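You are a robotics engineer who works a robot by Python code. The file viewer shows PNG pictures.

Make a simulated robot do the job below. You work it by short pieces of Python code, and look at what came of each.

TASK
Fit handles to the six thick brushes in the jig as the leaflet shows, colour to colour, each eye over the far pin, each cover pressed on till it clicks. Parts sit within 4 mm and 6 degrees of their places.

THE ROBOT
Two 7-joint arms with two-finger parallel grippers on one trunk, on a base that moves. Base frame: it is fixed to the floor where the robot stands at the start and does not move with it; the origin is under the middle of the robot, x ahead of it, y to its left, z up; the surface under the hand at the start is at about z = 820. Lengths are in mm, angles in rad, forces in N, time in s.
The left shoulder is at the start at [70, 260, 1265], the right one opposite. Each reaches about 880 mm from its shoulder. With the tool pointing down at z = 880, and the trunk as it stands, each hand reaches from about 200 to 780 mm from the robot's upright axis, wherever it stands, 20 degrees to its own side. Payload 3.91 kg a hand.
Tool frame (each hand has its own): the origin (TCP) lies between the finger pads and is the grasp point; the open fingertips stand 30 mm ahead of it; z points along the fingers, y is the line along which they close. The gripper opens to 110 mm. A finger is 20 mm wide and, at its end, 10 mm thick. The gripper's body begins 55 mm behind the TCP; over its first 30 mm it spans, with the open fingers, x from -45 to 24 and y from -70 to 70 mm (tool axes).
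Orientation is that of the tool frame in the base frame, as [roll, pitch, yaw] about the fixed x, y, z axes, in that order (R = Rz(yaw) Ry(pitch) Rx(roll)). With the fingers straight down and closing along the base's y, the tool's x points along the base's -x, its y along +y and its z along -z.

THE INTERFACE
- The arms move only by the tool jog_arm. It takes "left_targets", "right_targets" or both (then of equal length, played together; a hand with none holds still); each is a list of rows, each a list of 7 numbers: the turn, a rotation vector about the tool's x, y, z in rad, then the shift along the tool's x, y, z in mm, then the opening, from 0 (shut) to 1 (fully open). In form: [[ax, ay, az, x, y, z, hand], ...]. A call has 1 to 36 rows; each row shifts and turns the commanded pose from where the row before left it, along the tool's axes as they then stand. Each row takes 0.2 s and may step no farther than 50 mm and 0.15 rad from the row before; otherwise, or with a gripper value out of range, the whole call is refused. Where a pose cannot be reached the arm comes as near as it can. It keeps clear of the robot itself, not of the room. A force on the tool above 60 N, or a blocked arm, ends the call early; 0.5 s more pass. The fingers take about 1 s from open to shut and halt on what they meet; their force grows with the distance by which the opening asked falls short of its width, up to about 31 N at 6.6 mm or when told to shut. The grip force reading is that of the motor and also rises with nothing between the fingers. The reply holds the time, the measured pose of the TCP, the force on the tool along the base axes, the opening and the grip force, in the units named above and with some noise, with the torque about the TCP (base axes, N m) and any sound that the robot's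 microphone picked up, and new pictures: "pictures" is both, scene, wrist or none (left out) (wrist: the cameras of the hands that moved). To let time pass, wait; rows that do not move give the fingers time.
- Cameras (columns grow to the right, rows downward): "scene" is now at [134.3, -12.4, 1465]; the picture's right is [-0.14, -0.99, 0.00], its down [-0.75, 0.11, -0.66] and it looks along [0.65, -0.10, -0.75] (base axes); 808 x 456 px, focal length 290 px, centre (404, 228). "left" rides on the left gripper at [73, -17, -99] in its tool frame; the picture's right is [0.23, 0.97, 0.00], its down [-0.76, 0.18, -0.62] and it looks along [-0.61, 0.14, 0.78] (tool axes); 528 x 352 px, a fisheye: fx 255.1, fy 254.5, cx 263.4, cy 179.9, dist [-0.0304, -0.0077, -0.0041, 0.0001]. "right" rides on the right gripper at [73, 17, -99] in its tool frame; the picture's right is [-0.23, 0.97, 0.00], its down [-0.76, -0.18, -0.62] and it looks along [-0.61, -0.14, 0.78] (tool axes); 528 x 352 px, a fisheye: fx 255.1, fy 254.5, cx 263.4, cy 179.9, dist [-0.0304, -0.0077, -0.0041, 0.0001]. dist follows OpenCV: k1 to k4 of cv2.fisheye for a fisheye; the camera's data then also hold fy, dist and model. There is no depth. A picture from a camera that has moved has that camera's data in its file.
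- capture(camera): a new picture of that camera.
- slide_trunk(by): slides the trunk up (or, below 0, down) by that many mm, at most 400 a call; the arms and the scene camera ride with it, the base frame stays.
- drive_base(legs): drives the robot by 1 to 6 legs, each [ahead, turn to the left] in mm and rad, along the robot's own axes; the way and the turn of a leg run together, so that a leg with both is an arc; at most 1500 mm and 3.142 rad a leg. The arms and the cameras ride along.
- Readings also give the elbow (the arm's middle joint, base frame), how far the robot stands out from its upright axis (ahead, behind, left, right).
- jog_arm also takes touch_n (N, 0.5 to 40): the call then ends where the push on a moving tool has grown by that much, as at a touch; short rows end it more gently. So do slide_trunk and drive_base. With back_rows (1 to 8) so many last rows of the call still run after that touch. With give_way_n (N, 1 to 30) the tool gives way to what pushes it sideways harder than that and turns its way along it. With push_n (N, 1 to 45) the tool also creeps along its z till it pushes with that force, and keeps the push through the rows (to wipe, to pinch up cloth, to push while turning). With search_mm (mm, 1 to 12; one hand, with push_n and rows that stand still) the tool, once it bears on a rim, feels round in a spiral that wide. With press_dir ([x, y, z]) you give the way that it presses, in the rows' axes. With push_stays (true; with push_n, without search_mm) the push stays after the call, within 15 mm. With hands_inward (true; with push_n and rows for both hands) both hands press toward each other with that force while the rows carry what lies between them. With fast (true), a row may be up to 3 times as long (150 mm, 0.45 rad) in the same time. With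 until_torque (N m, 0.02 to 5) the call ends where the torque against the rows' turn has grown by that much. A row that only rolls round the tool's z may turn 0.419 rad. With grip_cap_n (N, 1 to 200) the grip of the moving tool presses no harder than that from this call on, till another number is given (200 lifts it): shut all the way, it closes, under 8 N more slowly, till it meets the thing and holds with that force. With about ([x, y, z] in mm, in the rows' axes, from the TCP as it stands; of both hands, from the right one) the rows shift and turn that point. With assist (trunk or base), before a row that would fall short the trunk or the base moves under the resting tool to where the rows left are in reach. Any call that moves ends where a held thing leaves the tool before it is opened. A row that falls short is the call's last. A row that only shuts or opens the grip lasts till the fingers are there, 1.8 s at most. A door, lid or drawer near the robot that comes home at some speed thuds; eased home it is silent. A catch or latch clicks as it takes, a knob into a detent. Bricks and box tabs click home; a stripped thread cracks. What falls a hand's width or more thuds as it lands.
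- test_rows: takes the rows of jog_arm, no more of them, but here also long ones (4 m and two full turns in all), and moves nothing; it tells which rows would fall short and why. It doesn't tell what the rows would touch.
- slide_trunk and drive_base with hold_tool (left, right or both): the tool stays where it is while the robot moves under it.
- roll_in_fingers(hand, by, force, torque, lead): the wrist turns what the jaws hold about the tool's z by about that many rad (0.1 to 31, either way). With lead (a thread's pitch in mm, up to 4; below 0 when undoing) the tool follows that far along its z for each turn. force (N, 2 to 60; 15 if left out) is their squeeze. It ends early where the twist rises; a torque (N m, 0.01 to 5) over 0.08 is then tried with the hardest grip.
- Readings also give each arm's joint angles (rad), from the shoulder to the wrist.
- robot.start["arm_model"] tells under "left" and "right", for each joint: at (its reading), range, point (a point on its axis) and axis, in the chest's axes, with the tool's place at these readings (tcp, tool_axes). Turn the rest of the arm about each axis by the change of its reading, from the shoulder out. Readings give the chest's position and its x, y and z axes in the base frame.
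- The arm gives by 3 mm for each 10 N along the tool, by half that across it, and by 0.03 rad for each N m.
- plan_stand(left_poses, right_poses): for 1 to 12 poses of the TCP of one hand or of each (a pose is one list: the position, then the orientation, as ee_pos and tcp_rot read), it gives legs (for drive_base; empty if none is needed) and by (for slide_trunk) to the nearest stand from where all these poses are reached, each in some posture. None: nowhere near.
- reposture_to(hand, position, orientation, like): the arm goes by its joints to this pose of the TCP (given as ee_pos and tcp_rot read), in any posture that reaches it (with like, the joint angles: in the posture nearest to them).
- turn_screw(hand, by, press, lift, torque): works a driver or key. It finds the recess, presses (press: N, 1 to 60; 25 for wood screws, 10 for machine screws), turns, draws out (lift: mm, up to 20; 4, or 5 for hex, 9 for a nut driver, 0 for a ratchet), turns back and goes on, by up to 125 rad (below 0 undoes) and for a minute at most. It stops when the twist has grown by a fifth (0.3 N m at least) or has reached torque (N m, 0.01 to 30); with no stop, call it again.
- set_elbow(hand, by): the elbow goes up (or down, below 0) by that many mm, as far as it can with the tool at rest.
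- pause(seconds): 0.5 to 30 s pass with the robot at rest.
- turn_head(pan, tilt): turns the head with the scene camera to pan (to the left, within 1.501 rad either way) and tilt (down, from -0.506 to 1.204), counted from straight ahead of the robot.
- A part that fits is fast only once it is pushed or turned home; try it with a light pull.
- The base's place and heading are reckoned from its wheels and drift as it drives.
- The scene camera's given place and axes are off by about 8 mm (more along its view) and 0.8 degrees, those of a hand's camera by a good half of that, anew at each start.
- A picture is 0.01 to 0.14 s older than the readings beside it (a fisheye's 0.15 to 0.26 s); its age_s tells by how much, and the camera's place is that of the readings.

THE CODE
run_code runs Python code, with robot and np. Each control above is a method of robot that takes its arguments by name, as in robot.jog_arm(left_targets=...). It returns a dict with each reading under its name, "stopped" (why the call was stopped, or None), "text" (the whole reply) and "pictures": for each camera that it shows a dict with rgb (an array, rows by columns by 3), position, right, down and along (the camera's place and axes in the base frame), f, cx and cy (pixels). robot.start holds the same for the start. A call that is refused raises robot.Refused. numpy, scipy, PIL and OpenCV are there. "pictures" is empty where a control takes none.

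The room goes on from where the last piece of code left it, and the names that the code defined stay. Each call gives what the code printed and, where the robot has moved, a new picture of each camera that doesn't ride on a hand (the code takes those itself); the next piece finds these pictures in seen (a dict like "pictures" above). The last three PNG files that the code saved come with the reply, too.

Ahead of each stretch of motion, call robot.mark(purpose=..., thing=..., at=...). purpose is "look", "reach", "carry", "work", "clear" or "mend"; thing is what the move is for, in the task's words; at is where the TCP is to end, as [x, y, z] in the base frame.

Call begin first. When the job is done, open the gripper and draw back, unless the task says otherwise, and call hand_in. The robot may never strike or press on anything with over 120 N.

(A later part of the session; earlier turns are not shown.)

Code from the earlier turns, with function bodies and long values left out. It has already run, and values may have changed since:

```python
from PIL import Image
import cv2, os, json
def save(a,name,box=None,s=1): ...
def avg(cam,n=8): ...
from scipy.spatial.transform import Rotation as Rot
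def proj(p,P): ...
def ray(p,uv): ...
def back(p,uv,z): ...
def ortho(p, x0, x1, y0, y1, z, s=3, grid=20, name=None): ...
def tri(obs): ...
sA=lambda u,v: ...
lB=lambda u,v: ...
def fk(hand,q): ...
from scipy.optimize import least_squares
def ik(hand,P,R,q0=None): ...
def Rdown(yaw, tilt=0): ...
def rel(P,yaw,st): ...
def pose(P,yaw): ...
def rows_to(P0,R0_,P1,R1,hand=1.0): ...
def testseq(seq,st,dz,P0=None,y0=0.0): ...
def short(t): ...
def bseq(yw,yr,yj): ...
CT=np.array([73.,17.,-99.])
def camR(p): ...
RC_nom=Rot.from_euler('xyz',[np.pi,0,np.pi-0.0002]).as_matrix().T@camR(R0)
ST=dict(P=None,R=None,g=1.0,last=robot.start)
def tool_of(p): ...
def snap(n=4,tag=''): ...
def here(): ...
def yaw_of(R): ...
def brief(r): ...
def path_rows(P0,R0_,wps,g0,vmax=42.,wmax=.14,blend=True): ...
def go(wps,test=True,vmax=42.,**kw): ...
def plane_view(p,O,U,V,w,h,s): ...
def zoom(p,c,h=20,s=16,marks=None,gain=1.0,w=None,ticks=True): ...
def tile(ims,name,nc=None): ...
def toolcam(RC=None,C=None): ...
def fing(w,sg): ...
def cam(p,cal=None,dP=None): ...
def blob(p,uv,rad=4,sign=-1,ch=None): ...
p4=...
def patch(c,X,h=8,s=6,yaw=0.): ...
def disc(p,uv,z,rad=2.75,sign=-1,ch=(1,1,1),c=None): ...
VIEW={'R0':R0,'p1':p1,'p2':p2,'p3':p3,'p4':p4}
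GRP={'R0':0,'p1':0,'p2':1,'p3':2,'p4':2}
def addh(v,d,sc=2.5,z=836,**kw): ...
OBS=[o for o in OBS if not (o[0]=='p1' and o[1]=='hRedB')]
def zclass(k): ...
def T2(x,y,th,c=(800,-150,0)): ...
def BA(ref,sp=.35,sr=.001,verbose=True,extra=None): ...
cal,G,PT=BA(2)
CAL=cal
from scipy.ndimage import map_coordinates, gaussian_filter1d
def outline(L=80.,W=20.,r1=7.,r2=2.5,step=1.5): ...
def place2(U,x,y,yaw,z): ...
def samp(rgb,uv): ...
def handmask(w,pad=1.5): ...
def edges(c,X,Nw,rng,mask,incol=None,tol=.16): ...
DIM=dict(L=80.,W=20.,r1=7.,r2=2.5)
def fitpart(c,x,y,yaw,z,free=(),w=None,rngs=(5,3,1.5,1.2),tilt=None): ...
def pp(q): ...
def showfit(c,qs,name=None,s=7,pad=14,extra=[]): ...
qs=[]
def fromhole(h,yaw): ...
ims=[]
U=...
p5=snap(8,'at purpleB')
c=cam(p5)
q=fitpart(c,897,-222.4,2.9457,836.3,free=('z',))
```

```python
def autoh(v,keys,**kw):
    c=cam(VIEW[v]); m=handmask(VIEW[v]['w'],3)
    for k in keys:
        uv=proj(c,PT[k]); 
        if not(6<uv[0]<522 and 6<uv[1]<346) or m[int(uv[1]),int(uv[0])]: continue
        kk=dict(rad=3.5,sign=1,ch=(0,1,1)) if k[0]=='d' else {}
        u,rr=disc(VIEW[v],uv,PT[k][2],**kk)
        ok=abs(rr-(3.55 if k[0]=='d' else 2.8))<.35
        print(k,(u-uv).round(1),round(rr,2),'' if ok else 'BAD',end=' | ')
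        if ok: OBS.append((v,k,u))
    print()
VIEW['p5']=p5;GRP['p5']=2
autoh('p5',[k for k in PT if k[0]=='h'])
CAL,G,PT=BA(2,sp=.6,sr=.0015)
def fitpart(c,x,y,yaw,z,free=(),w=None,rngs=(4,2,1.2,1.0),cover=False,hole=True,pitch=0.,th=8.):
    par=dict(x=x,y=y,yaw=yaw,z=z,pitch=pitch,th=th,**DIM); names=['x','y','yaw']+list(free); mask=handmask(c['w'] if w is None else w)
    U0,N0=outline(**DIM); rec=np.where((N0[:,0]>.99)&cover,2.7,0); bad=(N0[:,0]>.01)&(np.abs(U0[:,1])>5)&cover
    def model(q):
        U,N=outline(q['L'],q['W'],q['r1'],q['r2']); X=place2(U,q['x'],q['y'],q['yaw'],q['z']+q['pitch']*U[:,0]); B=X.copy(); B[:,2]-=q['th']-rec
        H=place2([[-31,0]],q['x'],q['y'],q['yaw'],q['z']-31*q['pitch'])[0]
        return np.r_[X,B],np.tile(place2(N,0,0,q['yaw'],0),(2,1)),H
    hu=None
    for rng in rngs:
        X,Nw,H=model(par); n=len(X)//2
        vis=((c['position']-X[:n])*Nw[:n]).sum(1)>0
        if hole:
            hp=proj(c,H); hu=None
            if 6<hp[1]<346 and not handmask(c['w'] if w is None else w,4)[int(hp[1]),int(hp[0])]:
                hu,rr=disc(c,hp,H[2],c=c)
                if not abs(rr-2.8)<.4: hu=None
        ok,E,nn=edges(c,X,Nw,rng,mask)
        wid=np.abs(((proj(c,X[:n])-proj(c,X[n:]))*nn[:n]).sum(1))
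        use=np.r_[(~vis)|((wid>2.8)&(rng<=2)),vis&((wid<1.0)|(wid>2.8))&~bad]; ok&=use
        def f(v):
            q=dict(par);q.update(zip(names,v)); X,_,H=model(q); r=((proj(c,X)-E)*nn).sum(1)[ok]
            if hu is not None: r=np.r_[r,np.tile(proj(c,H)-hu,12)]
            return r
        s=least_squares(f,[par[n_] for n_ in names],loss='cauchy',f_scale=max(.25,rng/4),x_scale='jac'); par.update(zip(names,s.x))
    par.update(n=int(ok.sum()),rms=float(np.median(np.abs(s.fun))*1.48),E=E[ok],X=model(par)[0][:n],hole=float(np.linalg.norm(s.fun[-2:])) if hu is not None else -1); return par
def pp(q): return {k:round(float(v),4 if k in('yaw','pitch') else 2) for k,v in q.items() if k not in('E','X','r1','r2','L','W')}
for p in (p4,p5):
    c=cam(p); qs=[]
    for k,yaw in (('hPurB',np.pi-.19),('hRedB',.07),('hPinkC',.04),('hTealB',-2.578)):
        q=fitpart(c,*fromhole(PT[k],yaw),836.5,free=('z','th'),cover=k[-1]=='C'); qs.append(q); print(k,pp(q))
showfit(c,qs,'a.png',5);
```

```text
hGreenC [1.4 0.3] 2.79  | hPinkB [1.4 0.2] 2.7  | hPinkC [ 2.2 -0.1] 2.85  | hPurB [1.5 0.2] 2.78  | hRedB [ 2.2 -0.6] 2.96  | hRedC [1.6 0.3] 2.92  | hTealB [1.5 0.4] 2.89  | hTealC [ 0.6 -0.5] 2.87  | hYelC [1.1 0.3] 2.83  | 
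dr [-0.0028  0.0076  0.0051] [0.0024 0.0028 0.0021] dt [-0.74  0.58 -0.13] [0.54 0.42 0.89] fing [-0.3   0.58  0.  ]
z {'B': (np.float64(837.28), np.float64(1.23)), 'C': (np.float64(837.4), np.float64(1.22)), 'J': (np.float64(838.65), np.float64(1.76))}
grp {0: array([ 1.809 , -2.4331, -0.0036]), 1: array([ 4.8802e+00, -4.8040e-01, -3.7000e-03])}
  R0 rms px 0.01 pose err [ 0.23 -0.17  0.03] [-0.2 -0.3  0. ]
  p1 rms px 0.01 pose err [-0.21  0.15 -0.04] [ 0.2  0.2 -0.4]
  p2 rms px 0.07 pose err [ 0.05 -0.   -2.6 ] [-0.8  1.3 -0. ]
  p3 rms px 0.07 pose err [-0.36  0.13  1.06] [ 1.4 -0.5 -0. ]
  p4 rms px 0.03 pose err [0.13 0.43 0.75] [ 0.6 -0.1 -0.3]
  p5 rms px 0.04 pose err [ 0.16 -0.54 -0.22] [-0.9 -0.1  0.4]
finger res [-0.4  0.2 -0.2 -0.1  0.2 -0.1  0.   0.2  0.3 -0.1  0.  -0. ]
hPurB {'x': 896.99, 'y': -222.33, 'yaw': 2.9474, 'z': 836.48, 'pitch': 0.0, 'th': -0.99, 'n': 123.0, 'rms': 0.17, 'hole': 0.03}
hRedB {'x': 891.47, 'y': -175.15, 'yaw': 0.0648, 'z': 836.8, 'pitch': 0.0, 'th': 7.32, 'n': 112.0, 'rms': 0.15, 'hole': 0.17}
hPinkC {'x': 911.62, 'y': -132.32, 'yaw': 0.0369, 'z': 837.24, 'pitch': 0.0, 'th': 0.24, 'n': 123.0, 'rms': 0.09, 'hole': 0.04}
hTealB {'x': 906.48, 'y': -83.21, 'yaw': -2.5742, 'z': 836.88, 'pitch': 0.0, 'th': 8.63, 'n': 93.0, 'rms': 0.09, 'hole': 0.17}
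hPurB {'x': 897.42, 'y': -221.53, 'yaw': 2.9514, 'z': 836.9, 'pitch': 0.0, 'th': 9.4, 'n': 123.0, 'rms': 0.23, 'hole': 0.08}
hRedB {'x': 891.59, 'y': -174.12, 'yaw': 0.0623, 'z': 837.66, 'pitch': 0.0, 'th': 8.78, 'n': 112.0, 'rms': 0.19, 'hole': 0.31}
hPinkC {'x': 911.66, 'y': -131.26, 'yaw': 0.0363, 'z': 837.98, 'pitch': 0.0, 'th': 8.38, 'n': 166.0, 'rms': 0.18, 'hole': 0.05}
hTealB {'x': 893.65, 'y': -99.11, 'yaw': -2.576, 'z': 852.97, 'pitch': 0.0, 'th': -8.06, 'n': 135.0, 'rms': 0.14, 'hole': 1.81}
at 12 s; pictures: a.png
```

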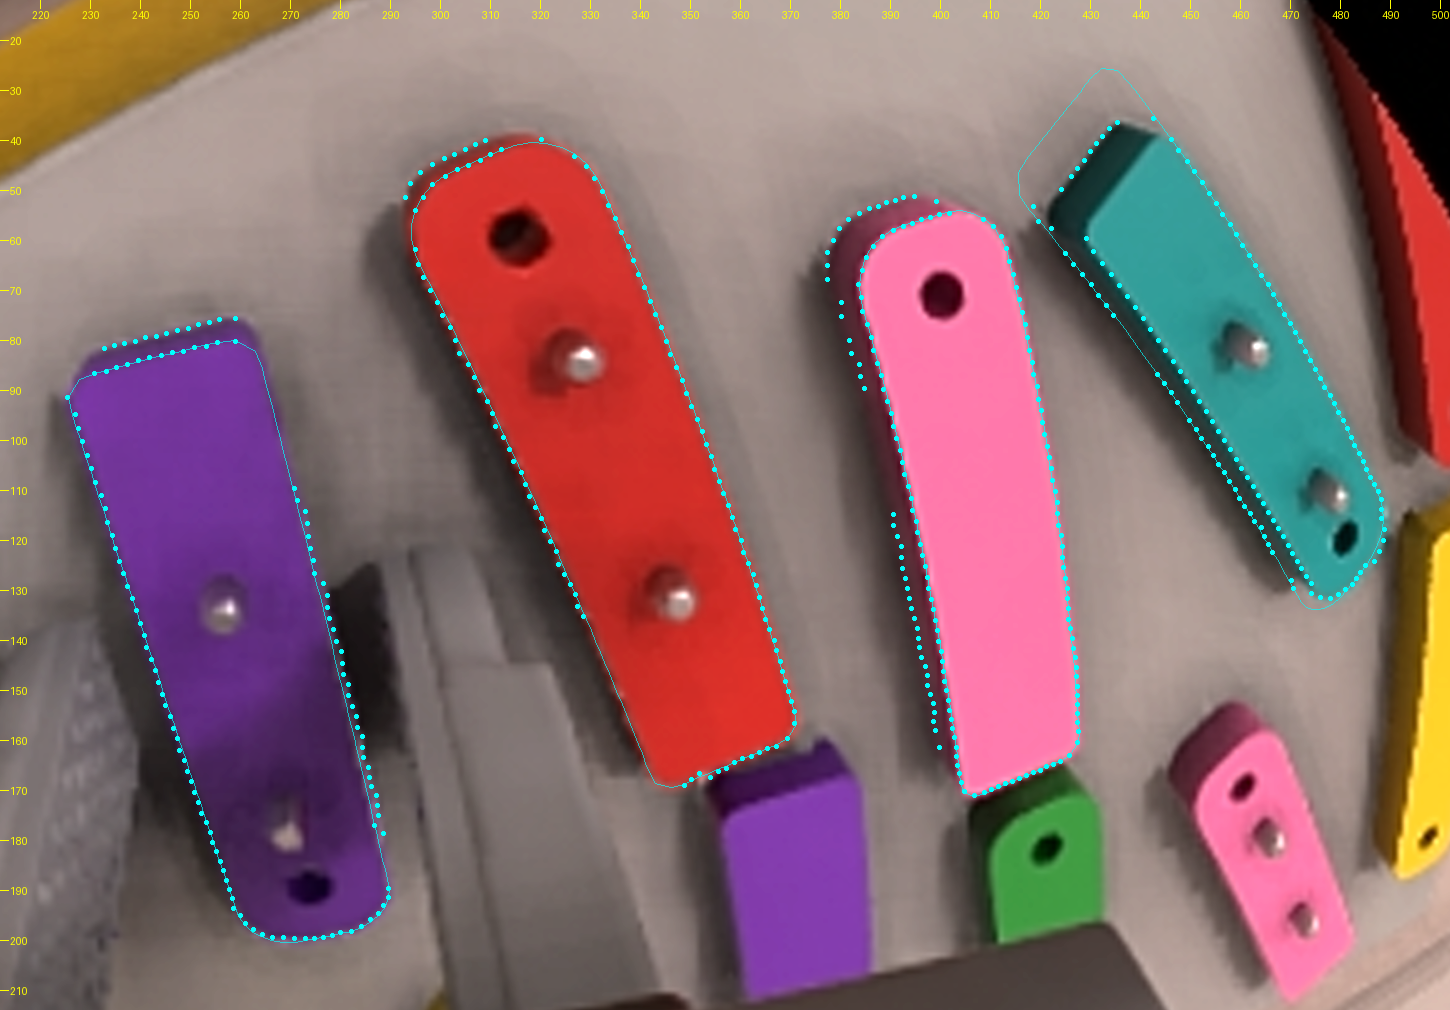

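```python
def grip(g,dz=0.,**kw):
    rows=[[0,0,0,0,0,float(dz),ST['g']]] if dz else []
    rows+=[[0,0,0,0,0,0,float(g)]]
    r=robot.jog_arm(right_targets=rows,**kw); ST['g']=g; return brief(r)
def inhand(p,cover=False,guess=(0,0,25.),free=('z',)):
    """fit the held half in a levelled tool frame (x = tool x, z up); returns tool-frame numbers"""
    Fm=np.diag([1.,-1,-1]); RC=Fm@Rot.from_rotvec(CAL['dr']).as_matrix()@RC_nom
    c=toolcam(RC,Fm@(CT+CAL['dt'])); c.update(rgb=p['rgb'],w=p['w'])
    q=fitpart(c,guess[0],guess[1],0.,-guess[2],free=free,cover=cover,th=8.3); return q,c
robot.mark(purpose='reach',thing='purple lower handle half',at=[897,-221.5,861])
r=grip(0.,1.2)
p6=snap(8,'held purpleB'); q,c=inhand(p6); print(pp(q)); showfit(c,[q],'a.png',7,25)
JY=.0658; F=np.pi+JY
P,R=here(); print(P,R[:,2])
rows=path_rows(P,R,[(P+[0,0,45],ST['yaw']+.1,0),([590,-300,910],F-.1,0),([577.6,-302.5,886],F,0)],0.)
print(len(rows),robot.test_rows(right_targets=rows)['text'])
```

```text
t 12.5 stop None ee [895.5, -223.0, 860.4] [3.137, -0.004, 2.948] F [-0.4, -0.1, 0.6] T [-0.02, 0.0, -0.01] w 19.0 gf 31.0 q [1.503, 1.004, -2.105, 1.056, -1.025, 0.251, 2.48] chest [138.9, 14.9, 1265.9]
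   >> ["right joints allow a turn about the tool's z of: [0.698, -5.585]"]
{'x': -1.05, 'y': 0.08, 'yaw': -0.0002, 'z': -23.81, 'pitch': 0.0, 'th': 8.3, 'n': 74.0, 'rms': 0.22, 'hole': 0.07}
[ 897.25751202 -221.82190439  860.93200078] [-0.0016242   0.00514004 -0.99998547]
26 every row is in reach
at 13 s; pictures: scene, a.png
```

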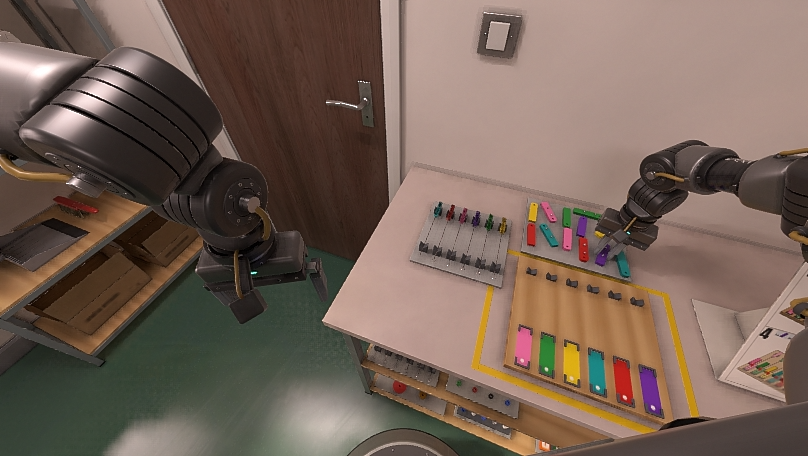

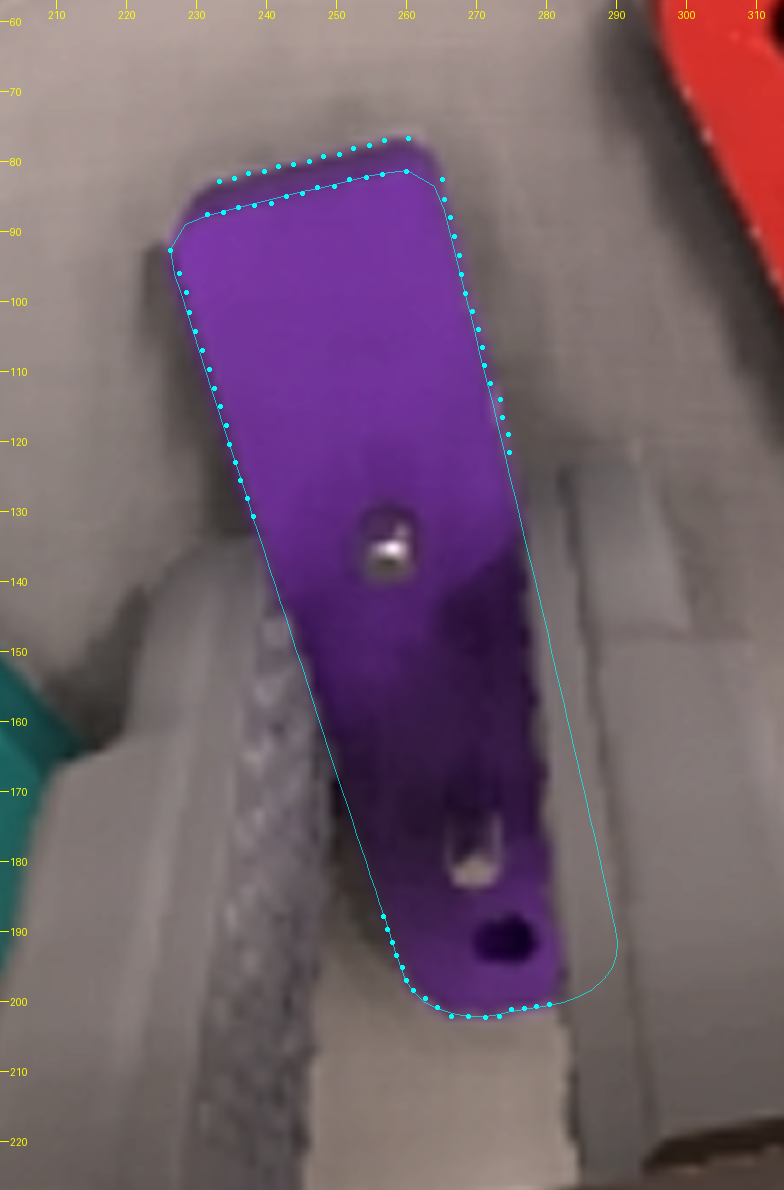

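```python
robot.mark(purpose='carry',thing='purple lower handle half',at=[578.6,-302.5,886])
P,R=here()
r=go([(P+[0,0,45],ST['yaw']+.1,0),([590,-300,910],F-.1,0),([578.6,-302.5,886],F,0)])
p7=snap(8,'over purple nest'); q,c=inhand(p7); print(pp(q),r['right_elbow'])
save(p7['rgb'],'a.png',None,2.5); ortho(cam(p7),510,650,-340,-130,838.7,6,10,'b.png');
```

```text
t 18.3 stop None ee [578.9, -304.2, 887.3] [-3.14, 0.001, 0.065] F [0.7, -0.3, 0.5] T [0.01, -0.01, -0.01] w 19.0 gf 30.8 q [1.536, 1.768, -2.107, 2.334, -1.133, -0.374, -0.574] chest [138.6, 14.8, 1266.2]
   >> ["right joints allow a turn about the tool's z of: [3.491, -2.443]"]
   cam-derived [ 577.6 -302.9  887.1] -3.0787 zaxis [-0.0023  0.0012 -1.    ] rows 26
{'x': -0.48, 'y': 0.55, 'yaw': 0.0104, 'z': -23.03, 'pitch': 0.0, 'th': 8.3, 'n': 63.0, 'rms': 0.21, 'hole': 0.04} [509.5, -505.2, 1253.0]
at 18 s; pictures: scene, a.png, b.png
```

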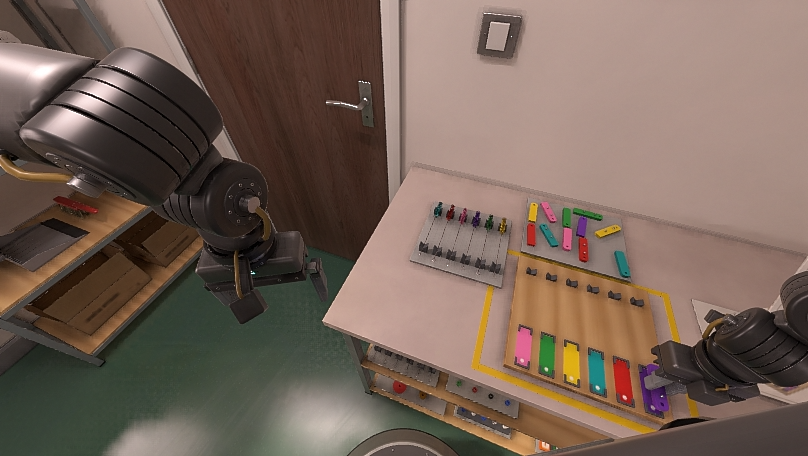

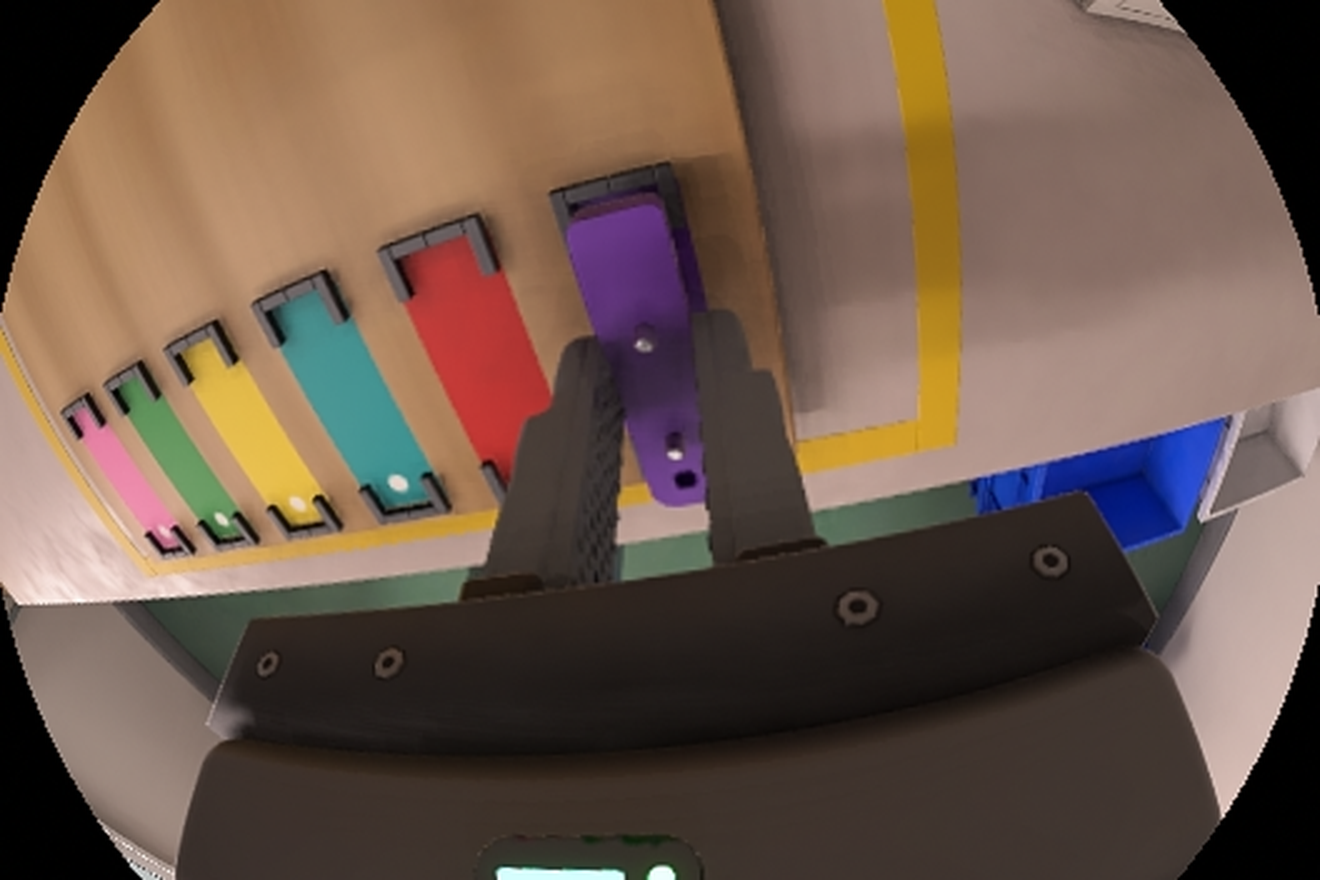

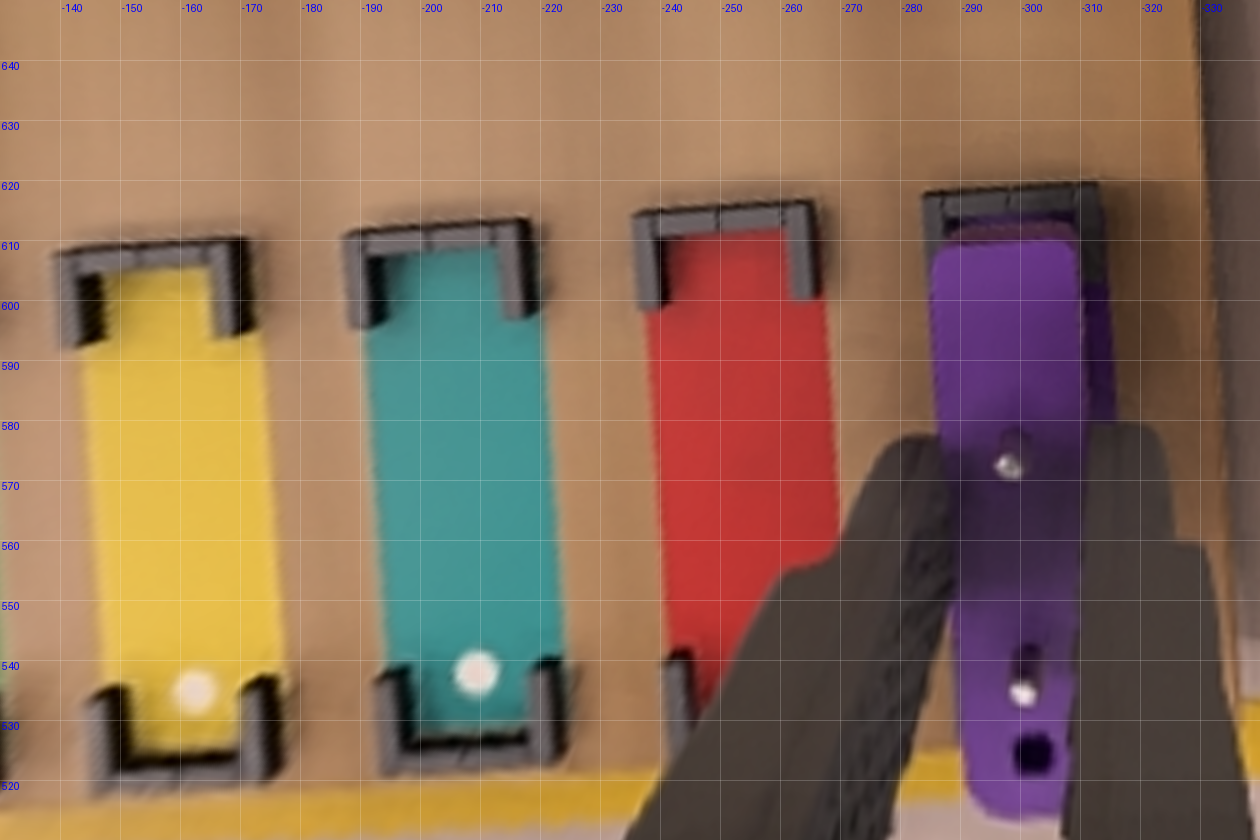

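```python
VIEW['p7']=p7;GRP['p7']=2
c=cam(p7)
addh('p7',dict(dTeal=(398,483),dYel=(296,504),dGreen=(221,519),dPink=(166,533)),2.5,839,rad=3.5,sign=1,ch=(0,1,1))
addh('p7',dict(dYel=(296,504)),2.5,839,rad=3.5,sign=1,ch=(0,0,1)); OBS.pop(-4)
CAL,G,PT=BA(2,sp=.7,sr=.0015)
for k in PT:
    if k[0]=='d': print(k,PT[k].round(2))
tile([zoom(p7,(175,104),26,13,gain=1.5),zoom(p7,(161,198),26,13,gain=1.5),zoom(p7,(248,82),26,13,gain=1.7,w=26),zoom(p7,(120,124),26,13,gain=1.5)],'a.png',2)
```

```text
p7 dTeal [158.78 192.74] 3.6 | p7 dYel [118.57 200.96] 3.52 | p7 dGreen [ 88.17 207.22] 3.55 | p7 dPink [ 65.29 212.  ] 3.63 | 
p7 dYel [118.58 200.99] 3.52 | 
dr [-0.      0.0063  0.0065] [0.0017 0.0026 0.0019] dt [-0.29  1.14 -0.51] [0.5  0.3  0.84] fing [-0.26  0.75  0.01]
z {'B': (np.float64(837.25), np.float64(1.27)), 'C': (np.float64(837.32), np.float64(1.26)), 'J': (np.float64(840.1), np.float64(1.33))}
grp {0: array([ 0.3919, -1.7189, -0.0042]), 1: array([ 4.581e+00, -7.290e-02, -3.900e-03])}
  R0 rms px 0.03 pose err [ 0.21 -0.07  0.09] [-0.2 -0.6 -0.5]
  p1 rms px 0.02 pose err [-0.2   0.05  0.34] [-0.1  0.2  0.3]
  p2 rms px 0.06 pose err [ 0.06 -0.   -2.99] [-0.6  1.1 -0. ]
  p3 rms px 0.06 pose err [-0.68  0.5   0.92] [ 1.6 -0.2 -0.1]
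  p4 rms px 0.03 pose err [0.03 0.37 0.76] [ 0.4  0.  -0.2]
  p5 rms px 0.03 pose err [ 0.08 -0.75 -0.35] [-0.6 -0.1  0.5]
  p7 rms px 0.04 pose err [ 0.48 -0.13 -0.08] [ 0.4 -0.1 -0.3]
finger res [-0.3  0.1 -0.3 -0.   0.4 -0.1  0.   0.2  0.1 -0.1  0.1  0. ]
dGreen [ 533.23 -116.39  840.1 ]
dPink [530.26 -69.59 840.1 ]
dPur [ 545.55 -303.67  840.1 ]
dRed [ 542.4 -256.9  840.1]
dTeal [ 539.33 -210.05  840.1 ]
dYel [ 536.24 -163.27  840.1 ]
at 18 s; pictures: a.png
```

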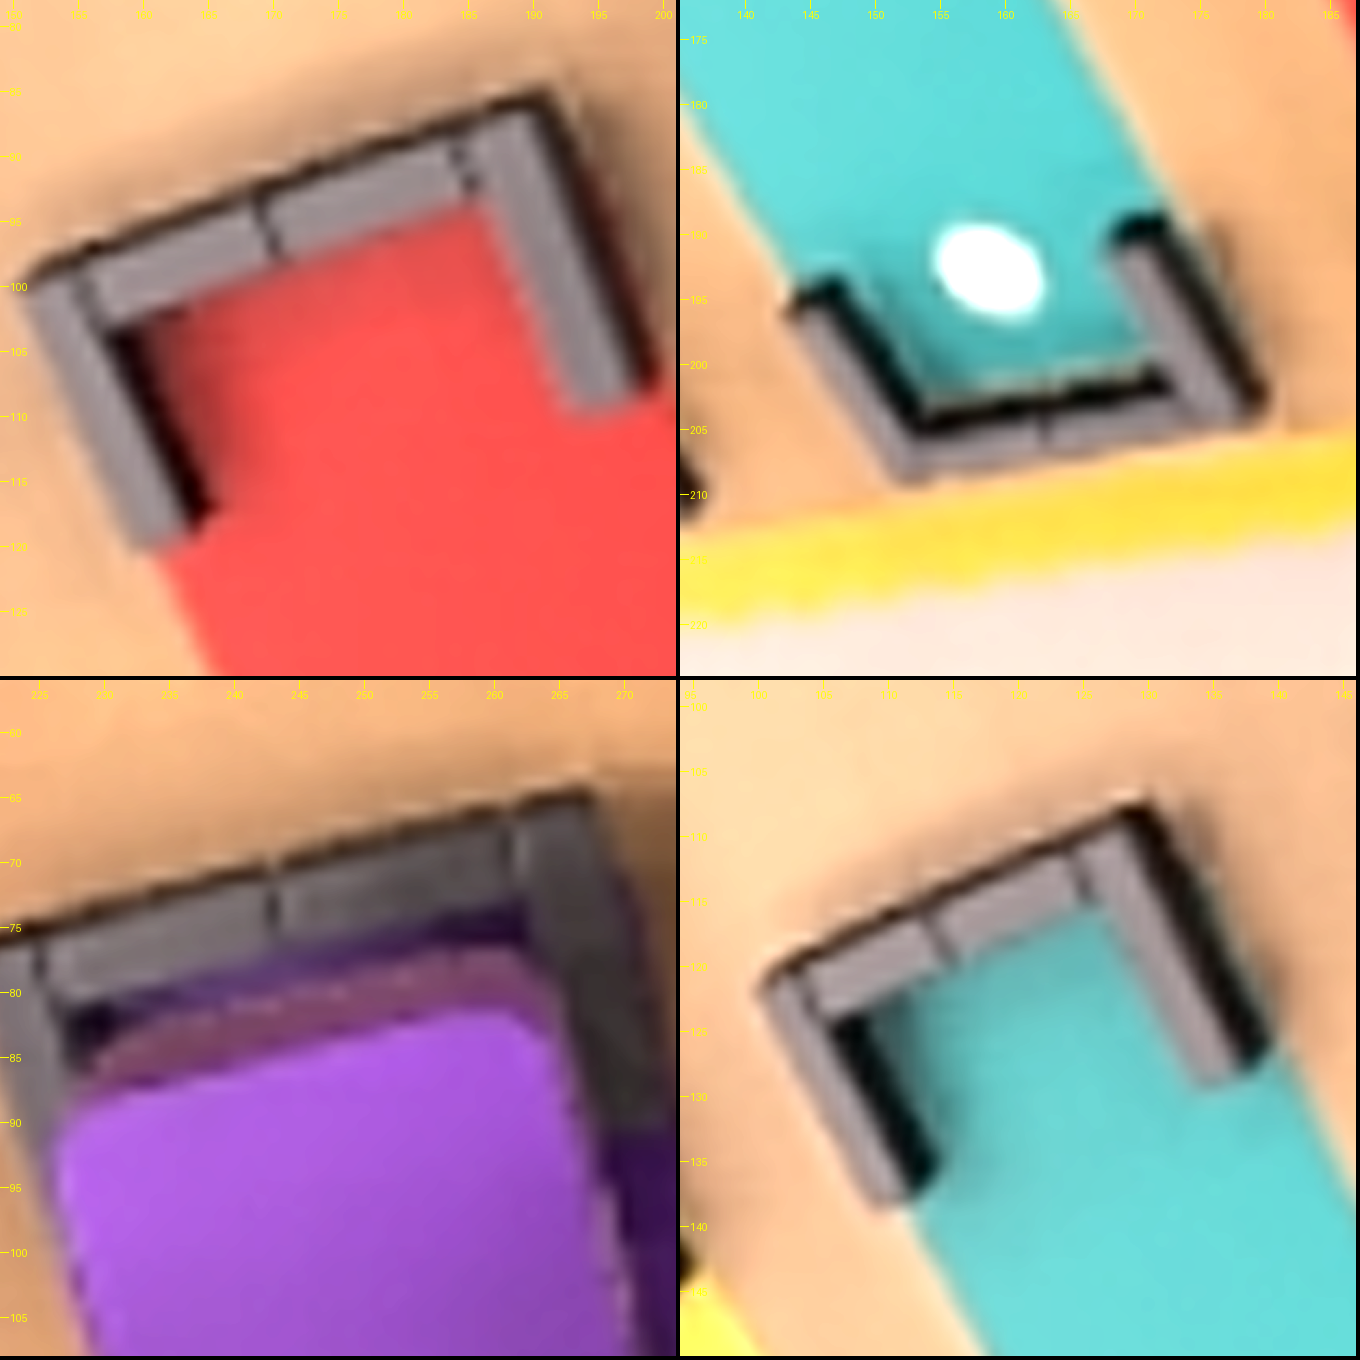

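```python
COL=['pink','green','yellow','teal','red','purple']
JD=dict(pitch=46.95,a=11.,b=41.,t=4.,h=5.,ln=16.,dw=15.,du=-31.,dr=3.5)
FILL={}   # nest index -> height of what lies in it
def jig_edges(D):
    X=[];T=[];pair=[];kind=[];boxes=[]
    def line(p,q,k,kd,dz=0):
        p,q=np.array(p,float),np.array(q,float)
        for t in (np.arange(k)+.5)/k: X.append(p+(q-p)*t);T.append((q-p)/np.linalg.norm(q-p));pair.append(dz);kind.append(kd)
    a,b,t,h,ln=D['a'],D['b'],D['t'],D['h'],D['ln']
    for i in range(6):
        v=(2.5-i)*D['pitch']
        for s in (-1,1):
            line((-24,v+s*D['dw'],0),(24,v+s*D['dw'],0),14,i)
            for e in (-1,1):
                u0,u1=e*(b+t-ln),e*(b+t)
                boxes.append(((min(u0,u1),min(v+s*a,v+s*(a+t)),0),(max(u0,u1),max(v+s*a,v+s*(a+t)),h)))
                for z,dz in ((h,-h),(0,h)):
                    line((u0+e*1.5,v+s*a,z),(e*(b-2),v+s*a,z),4,i,dz); line((u0+e*1.5,v+s*(a+t),z),(u1-e*1.5,v+s*(a+t),z),5,i,dz)
                    line((u0,v+s*(a+1),z),(u0,v+s*(a+t-1),z),1,i,dz)
            boxes.append(((min(s*b,s*(b+t)),v-a,0),(max(s*b,s*(b+t)),v+a,h)))
            for z,dz in ((h,-h),(0,h)):
                line((s*b,v-a+2,z),(s*b,v+a-2,z),8,i,dz); line((s*(b+t),v-a-t+1.5,z),(s*(b+t),v+a+t-1.5,z),10,i,dz)
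        for an in np.arange(12)*np.pi/6:
            X.append([D['du']+D['dr']*np.cos(an),v+D['dr']*np.sin(an),0]);T.append([-np.sin(an),np.cos(an),0]);pair.append(0);kind.append(i)
    return np.array(X),np.array(T),np.array(pair),np.array(kind),boxes
def hidden(O,X,boxes,eps=.03):
    d=O-X; hid=np.zeros(len(X),bool)
    with np.errstate(all='ignore'):
        for lo,hi in boxes:
            lo=np.array(lo)+eps;hi=np.array(hi)-eps;t0=(lo-X)/d;t1=(hi-X)/d
            a=np.minimum(t0,t1).max(1);b=np.maximum(t0,t1).min(1); hid|=(b>np.maximum(a,0))
    return hid
def edgesT(c,X,T,rng,mask,gmin=1.6):
    uv=proj(c,X); tn=proj(c,X+T*.1)-uv; tn/=np.linalg.norm(tn,axis=1,keepdims=True); nn=np.c_[tn[:,1],-tn[:,0]]
    t=np.arange(-rng-1.6,rng+1.61,.2); S=uv[:,None]+nn[:,None]*t[None,:,None]
    I=sum(samp(c['rgb'],S+tn[:,None]*o) for o in (-.6,0,.6))/3
    g=np.linalg.norm(gaussian_filter1d(I,1.5,axis=1,order=1),axis=2); out=np.full(len(X),np.nan)
    for i in range(len(X)):
        pk=[j for j in range(7,len(t)-7) if g[i,j]>=g[i,j-1] and g[i,j]>g[i,j+1] and g[i,j]>gmin]
        if not pk: continue
        j=max(pk,key=lambda j:g[i,j]*np.exp(-(t[j]/rng)**2)); u=np.round(S[i,j]).astype(int)
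        if not(0<=u[0]<528 and 0<=u[1]<352) or mask[u[1],u[0]]: continue
        out[i]=t[j]+.1*(g[i,j-1]-g[i,j+1])/(g[i,j-1]-2*g[i,j]+g[i,j+1])
    return ~np.isnan(out),uv+nn*np.nan_to_num(out)[:,None],nn
def heldmask(kind='half',x=0,z=24):
    m=np.zeros((352,528),np.uint8); tc=toolcam(Rot.from_rotvec(CAL['dr']).as_matrix()@RC_nom,CT+CAL['dt'])
    pts=np.array([[x+u,v,zz] for u in np.linspace(-42,42,9) for v in (-11.5,11.5) for zz in (z,z+8.5)])
    cv2.fillConvexPoly(m,cv2.convexHull(np.round(proj(tc,pts)).astype(np.int32)),1); return m.astype(bool)
def JT(j):
    return Rot.from_euler('xyz',[j['rx'],j['ry'],j['yaw']]).as_matrix(),np.array([j['x'],j['y'],j['z']])
def fitjig(c,j0,free=(),xmask=None,rngs=(5,3,1.5,1.),tiltsd=.002):
    par=dict(JD); par.update(rx=0.,ry=0.); par.update({k:j0[k] for k in ('x','y','z','yaw')}); names=['x','y','z','yaw','rx','ry']+list(free)
    mask=handmask(c['w'],2.5)
    if xmask is not None: mask=mask|xmask
    cache={}
    def model(q):
        key=tuple(q[k] for k in JD)
        if key not in cache: cache[key]=jig_edges(q)
        X,T,pair,kind,boxes=cache[key]; R,t=JT(q); return X@R.T+t,T@R.T,X,pair,kind,boxes,R,t
    for rng in rngs:
        W,T,X,pair,kind,boxes,R,t=model(par); O=R.T@(c['position']-t)
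        fb=[((-41,(2.5-i)*par['pitch']-11,0),(41,(2.5-i)*par['pitch']+11,hh+.5)) for i,hh in FILL.items()]
        vis=~hidden(O,X,boxes+fb); X2=X+np.c_[0*pair,0*pair,pair]; vis2=~hidden(O,X2,boxes)
        for i in FILL: vis&=~((kind==i)&(np.abs(X[:,1]-(2.5-i)*par['pitch'])<par['a']+1)&(np.abs(X[:,0])<par['b']+1))
        uv=proj(c,W); vis&=(uv[:,0]>3)&(uv[:,0]<524)&(uv[:,1]>3)&(uv[:,1]<348)
        ok=np.zeros(len(W),bool);E=uv.copy();nn=np.zeros_like(uv)
        ok[vis],E[vis],nn[vis]=edgesT(c,W[vis],T[vis],rng,mask)
        wid=np.abs(((proj(c,X2@R.T+t)-uv)*nn).sum(1))
        ok&=~((pair!=0)&vis2&(wid<2.2))
        def f(v):
            q=dict(par);q.update(zip(names,v)); return np.r_[((proj(c,model(q)[0][ok])-E[ok])*nn[ok]).sum(1),np.tile([q['rx']/tiltsd*.1,q['ry']/tiltsd*.1],10)]
        s=least_squares(f,[par[n] for n in names],loss='cauchy',f_scale=max(.25,rng/4),x_scale='jac'); par.update(zip(names,s.x))
    par.update(n=int(ok.sum()),rms=float(np.median(np.abs(s.fun[:-20]))*1.48),E=E[ok],X=model(par)[0][ok]); return par
def pj(j,keys=()): return {k:round(float(j[k]),4 if k in('yaw','rx','ry') else 2) for k in ('x','y','z','yaw','rx','ry','n','rms')+tuple(keys)}
def nest(j,i,u=0.,h=0.):
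    R,t=JT(j); return R@np.array([u,(2.5-i)*j['pitch'],h])+t
c=cam(p7); ctr=(PT['dYel']+PT['dTeal'])/2
j=dict(x=ctr[0]+31*np.cos(JY),y=ctr[1]+31*np.sin(JY),z=840.,yaw=JY)
fr=('a','b','t','h','ln','dw','du','dr')
j7=fitjig(c,j,fr,heldmask()); print(pj(j7,fr))
j7=fitjig(c,j7,fr,heldmask(),rngs=(2,1.5,1,1)); print(pj(j7,fr))
save(zoom(c,(160,145),90,5,[e for e in j7['E']],1.2,140),'a.png')
print(nest(j7,5),tool_of(p7)[0])
```

```text
{'x': 567.84, 'y': -184.6, 'z': 840.3, 'yaw': 0.0665, 'rx': -0.0002, 'ry': 0.0007, 'n': 561.0, 'rms': 0.14, 'a': 14.22, 'b': 44.04, 't': -3.51, 'h': 3.57, 'ln': 11.95, 'dw': 14.92, 'du': -30.56, 'dr': 3.49}
{'x': 567.86, 'y': -184.62, 'z': 840.33, 'yaw': 0.0664, 'rx': -0.0004, 'ry': 0.0004, 'n': 549.0, 'rms': 0.14, 'a': 10.7, 'b': 40.55, 't': 3.51, 'h': 3.58, 'ln': 15.49, 'dw': 14.92, 'du': -30.55, 'dr': 3.5}
[ 575.64169498 -301.73977822  840.38130718] [ 577.64287676 -302.90562781  887.08901004]
at 18 s; pictures: a.png
```

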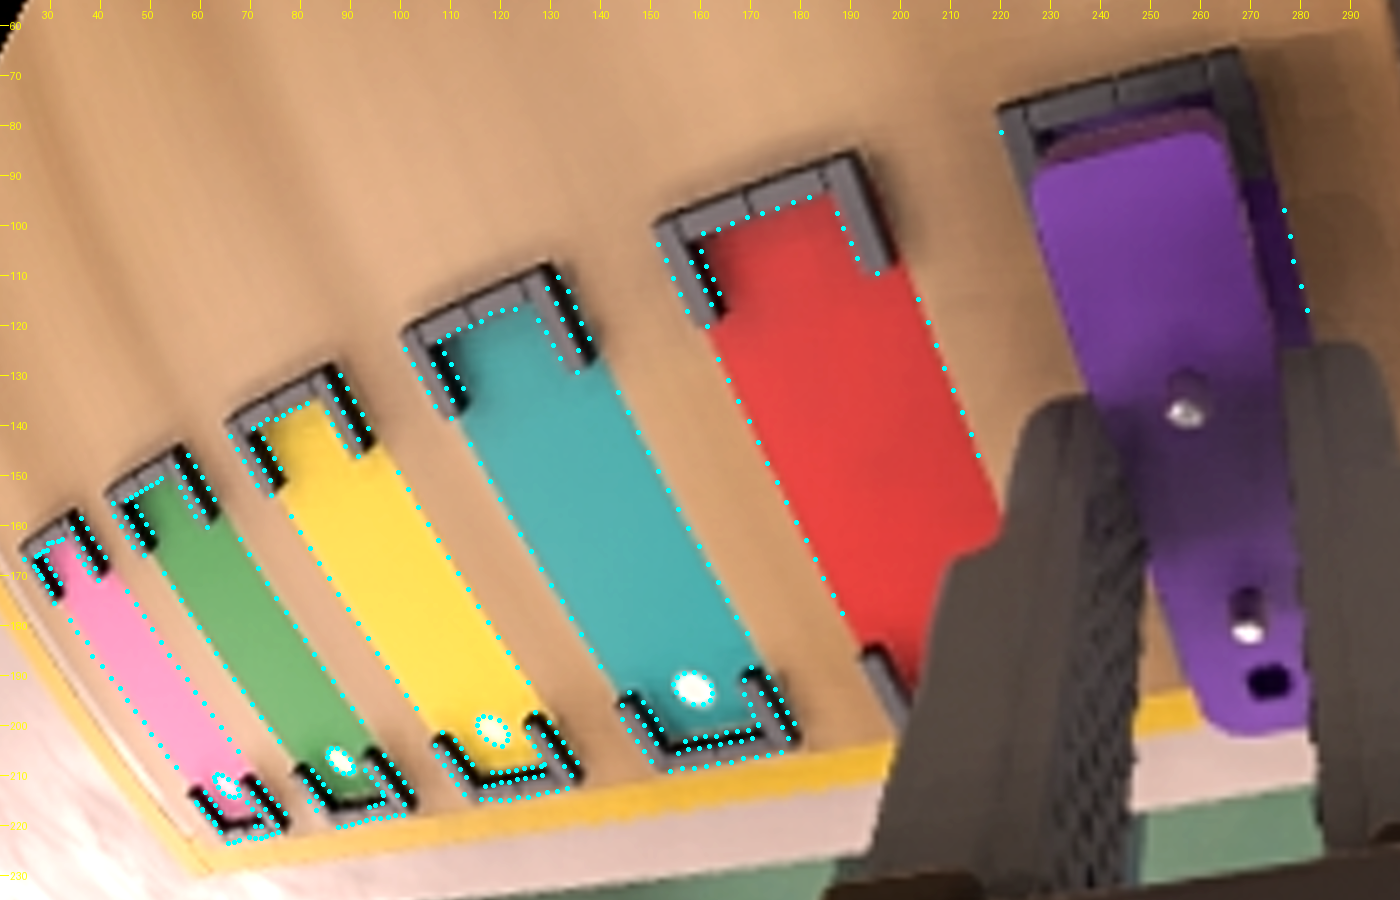

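```python
JD.update(pitch=47.,a=10.7,b=40.6,t=3.5,h=3.6,ln=15.5,dw=14.93,du=-30.6,dr=3.5)
q6,_=inhand(p6); print(pp(q6)); q7,c7=inhand(p7); print(pp(q7))
HELD=q6
def want(j,i,hq,h):
    """TCP pose that puts the held half's bottom h above nest i's floor"""
    yaw=j['yaw']-hq['yaw']; N=nest(j,i); cs,sn=np.cos(yaw),np.sin(yaw)
    return np.array([N[0]-cs*hq['x']+sn*hq['y'],N[1]-sn*hq['x']-cs*hq['y'],N[2]-.3+h+8.2-hq['z']]),np.pi+yaw
def partnow(p,hq):
    P,R=tool_of(p); return P+R@np.array([hq['x'],-hq['y'],-hq['z']+8.2]),np.arctan2(R[1,0],R[0,0])+hq['yaw']
def offs(p,j,i,hq):
    X,yw=partnow(p,hq); R,t=JT(j); d=R.T@(X-nest(j,i)); return d.round(2),round(yw-j['yaw'],4)
J=fitjig(cam(p7),j7,(),heldmask(),rngs=(1.5,1,1)); print(pj(J),offs(p7,J,5,HELD))
W,yw=want(J,5,HELD,6.5); print(W,yw)
robot.mark(purpose='carry',thing='purple lower handle half',at=W.tolist())
go([(W,yw,0)])
p8=snap(8,'low over purple nest'); J=fitjig(cam(p8),J,(),heldmask(),rngs=(3,1.5,1,1)); print(pj(J),offs(p8,J,5,HELD))
save(zoom(p8,(235,140),85,6,[],1.3,90),'a.png')
```

```text
{'x': -0.69, 'y': -0.08, 'yaw': -0.0025, 'z': -23.18, 'pitch': 0.0, 'th': 8.3, 'n': 72.0, 'rms': 0.21, 'hole': 0.05}
{'x': -0.66, 'y': 0.53, 'yaw': 0.0095, 'z': -23.05, 'pitch': 0.0, 'th': 8.3, 'n': 65.0, 'rms': 0.27, 'hole': 0.02}
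{'x': 567.76, 'y': -184.48, 'z': 840.16, 'yaw': 0.0664, 'rx': -0.0004, 'ry': 0.0005, 'n': 551.0, 'rms': 0.14} (array([ 1.23, -1.36, 15.5 ]), np.float64(-0.0059))
[ 576.24230228 -301.59656058  877.79172569] 3.2104839088973867
t 18.9 stop None ee [577.8, -302.5, 877.3] [3.135, -0.001, 0.073] F [0.5, 0.0, -0.1] T [-0.01, -0.01, -0.04] w 19.0 gf 31.1 q [1.52, 1.745, -2.142, 2.323, -1.087, -0.407, -0.585] chest [139.2, 14.9, 1266.2]
   >> ["right joints allow a turn about the tool's z of: [3.491, -2.269]"]
   cam-derived [ 578.2 -301.   878.6] -3.0693 zaxis [ 8.0e-04 -6.2e-03 -1.0e+00] rows 1
{'x': 569.68, 'y': -183.59, 'z': 839.54, 'yaw': 0.0679, 'rx': 0.0004, 'ry': 0.0, 'n': 568.0, 'rms': 0.13} (array([-0.09, -0.53,  7.7 ]), np.float64(0.002))
at 19 s; pictures: scene, a.png
```

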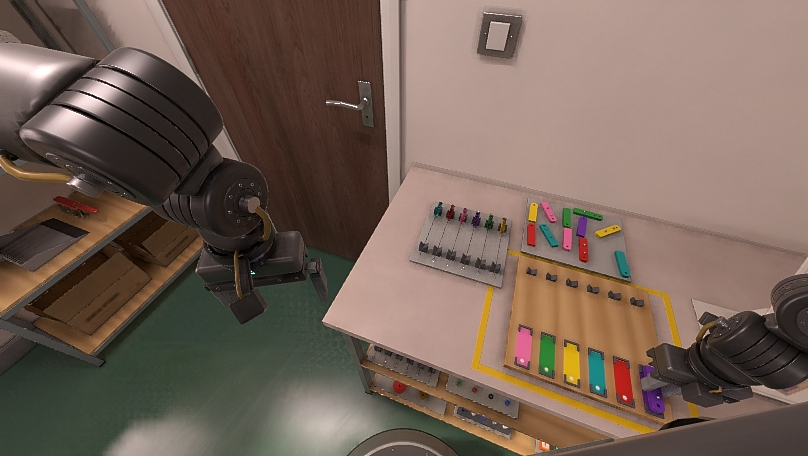

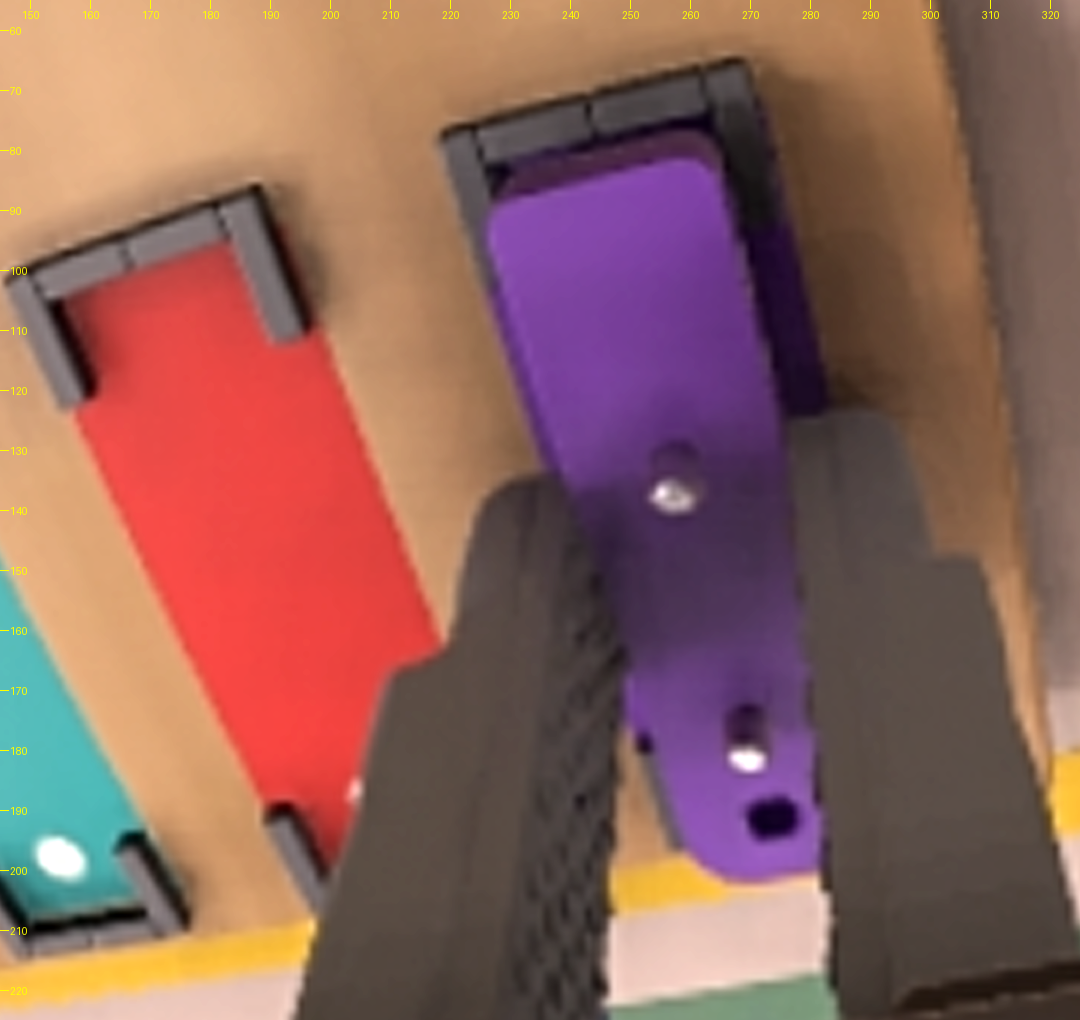

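```python
def fine(steps,g=None,**kw):
    """steps: list of (dx,dy,dz,dyaw) in base axes; no tilt change"""
    P,R=here(); rows=[]
    for st in steps:
        gg=st[4] if len(st)>4 else (ST['g'] if g is None else g)
        R1=Rot.from_euler('z',st[3]).as_matrix()@R; rows+=rows_to(np.zeros(3),R,np.array(st[:3],float),R1,gg); R=R1
    rows=[[float(v) for v in r_] for r_ in rows]
    r=robot.jog_arm(right_targets=rows,**kw); ST['g']=rows[-1][6]; ST['yaw']+=sum(s[3] for s in steps); return brief(r)
def corr(p,j,i,hq):
    d,dy=offs(p,j,i,hq); R,t=JT(j); w=-(R@np.array([d[0],d[1],0])); return w[0],w[1],float(d[2]),-dy
dx,dy,h,dyaw=corr(p8,J,5,HELD)
robot.mark(purpose='carry',thing='purple lower handle half',at=(here()[0]+[dx,dy,-h]).tolist())
fine([(dx,dy,-2.2,dyaw)]+[(0,0,-(h+1.2-2.2)/4,0)]*4,touch_n=4)
p9=snap(8,'in purple nest'); J=fitjig(cam(p9),J,(),heldmask(),rngs=(3,1.5,1,1)); print(pj(J),offs(p9,J,5,HELD))
print(pp(inhand(p9)[0]))
save(zoom(p9,(235,140),85,6,[],1.3,90),'a.png')
```

```text
t 20.0 stop stopped in row 3 (right hand): the force on the tool changed by as much as was asked; the commanded pose now lies on the row's line, as far along as the tool got ee [576.7, -301.9, 875.0] [3.137, -0.001, 0.074] F [0.3, -0.3, 1.6] T [-0.01, -0.01, 0.0] w 19.0 gf 30.6 q [1.515, 1.74, -2.15, 2.318, -1.073, -0.414, -0.588] chest [138.8, 14.9, 1266.2]
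   >> ["right joints allow a turn about the tool's z of: [3.491, -2.269]", "stopped in row 3 (right hand): the force on the tool changed by as much as was asked; the commanded pose now lies on the row's line, as far along as the tool got"]
{'x': 570.43, 'y': -184.65, 'z': 839.28, 'yaw': 0.0652, 'rx': -0.0016, 'ry': -0.001, 'n': 572.0, 'rms': 0.13} (array([-0.01,  0.47,  4.18]), np.float64(0.0022))
{'x': 0.48, 'y': -0.06, 'yaw': -0.0016, 'z': -21.74, 'pitch': 0.0, 'th': 8.3, 'n': 58.0, 'rms': 0.16, 'hole': 0.06}
at 20 s; pictures: scene, a.png
```

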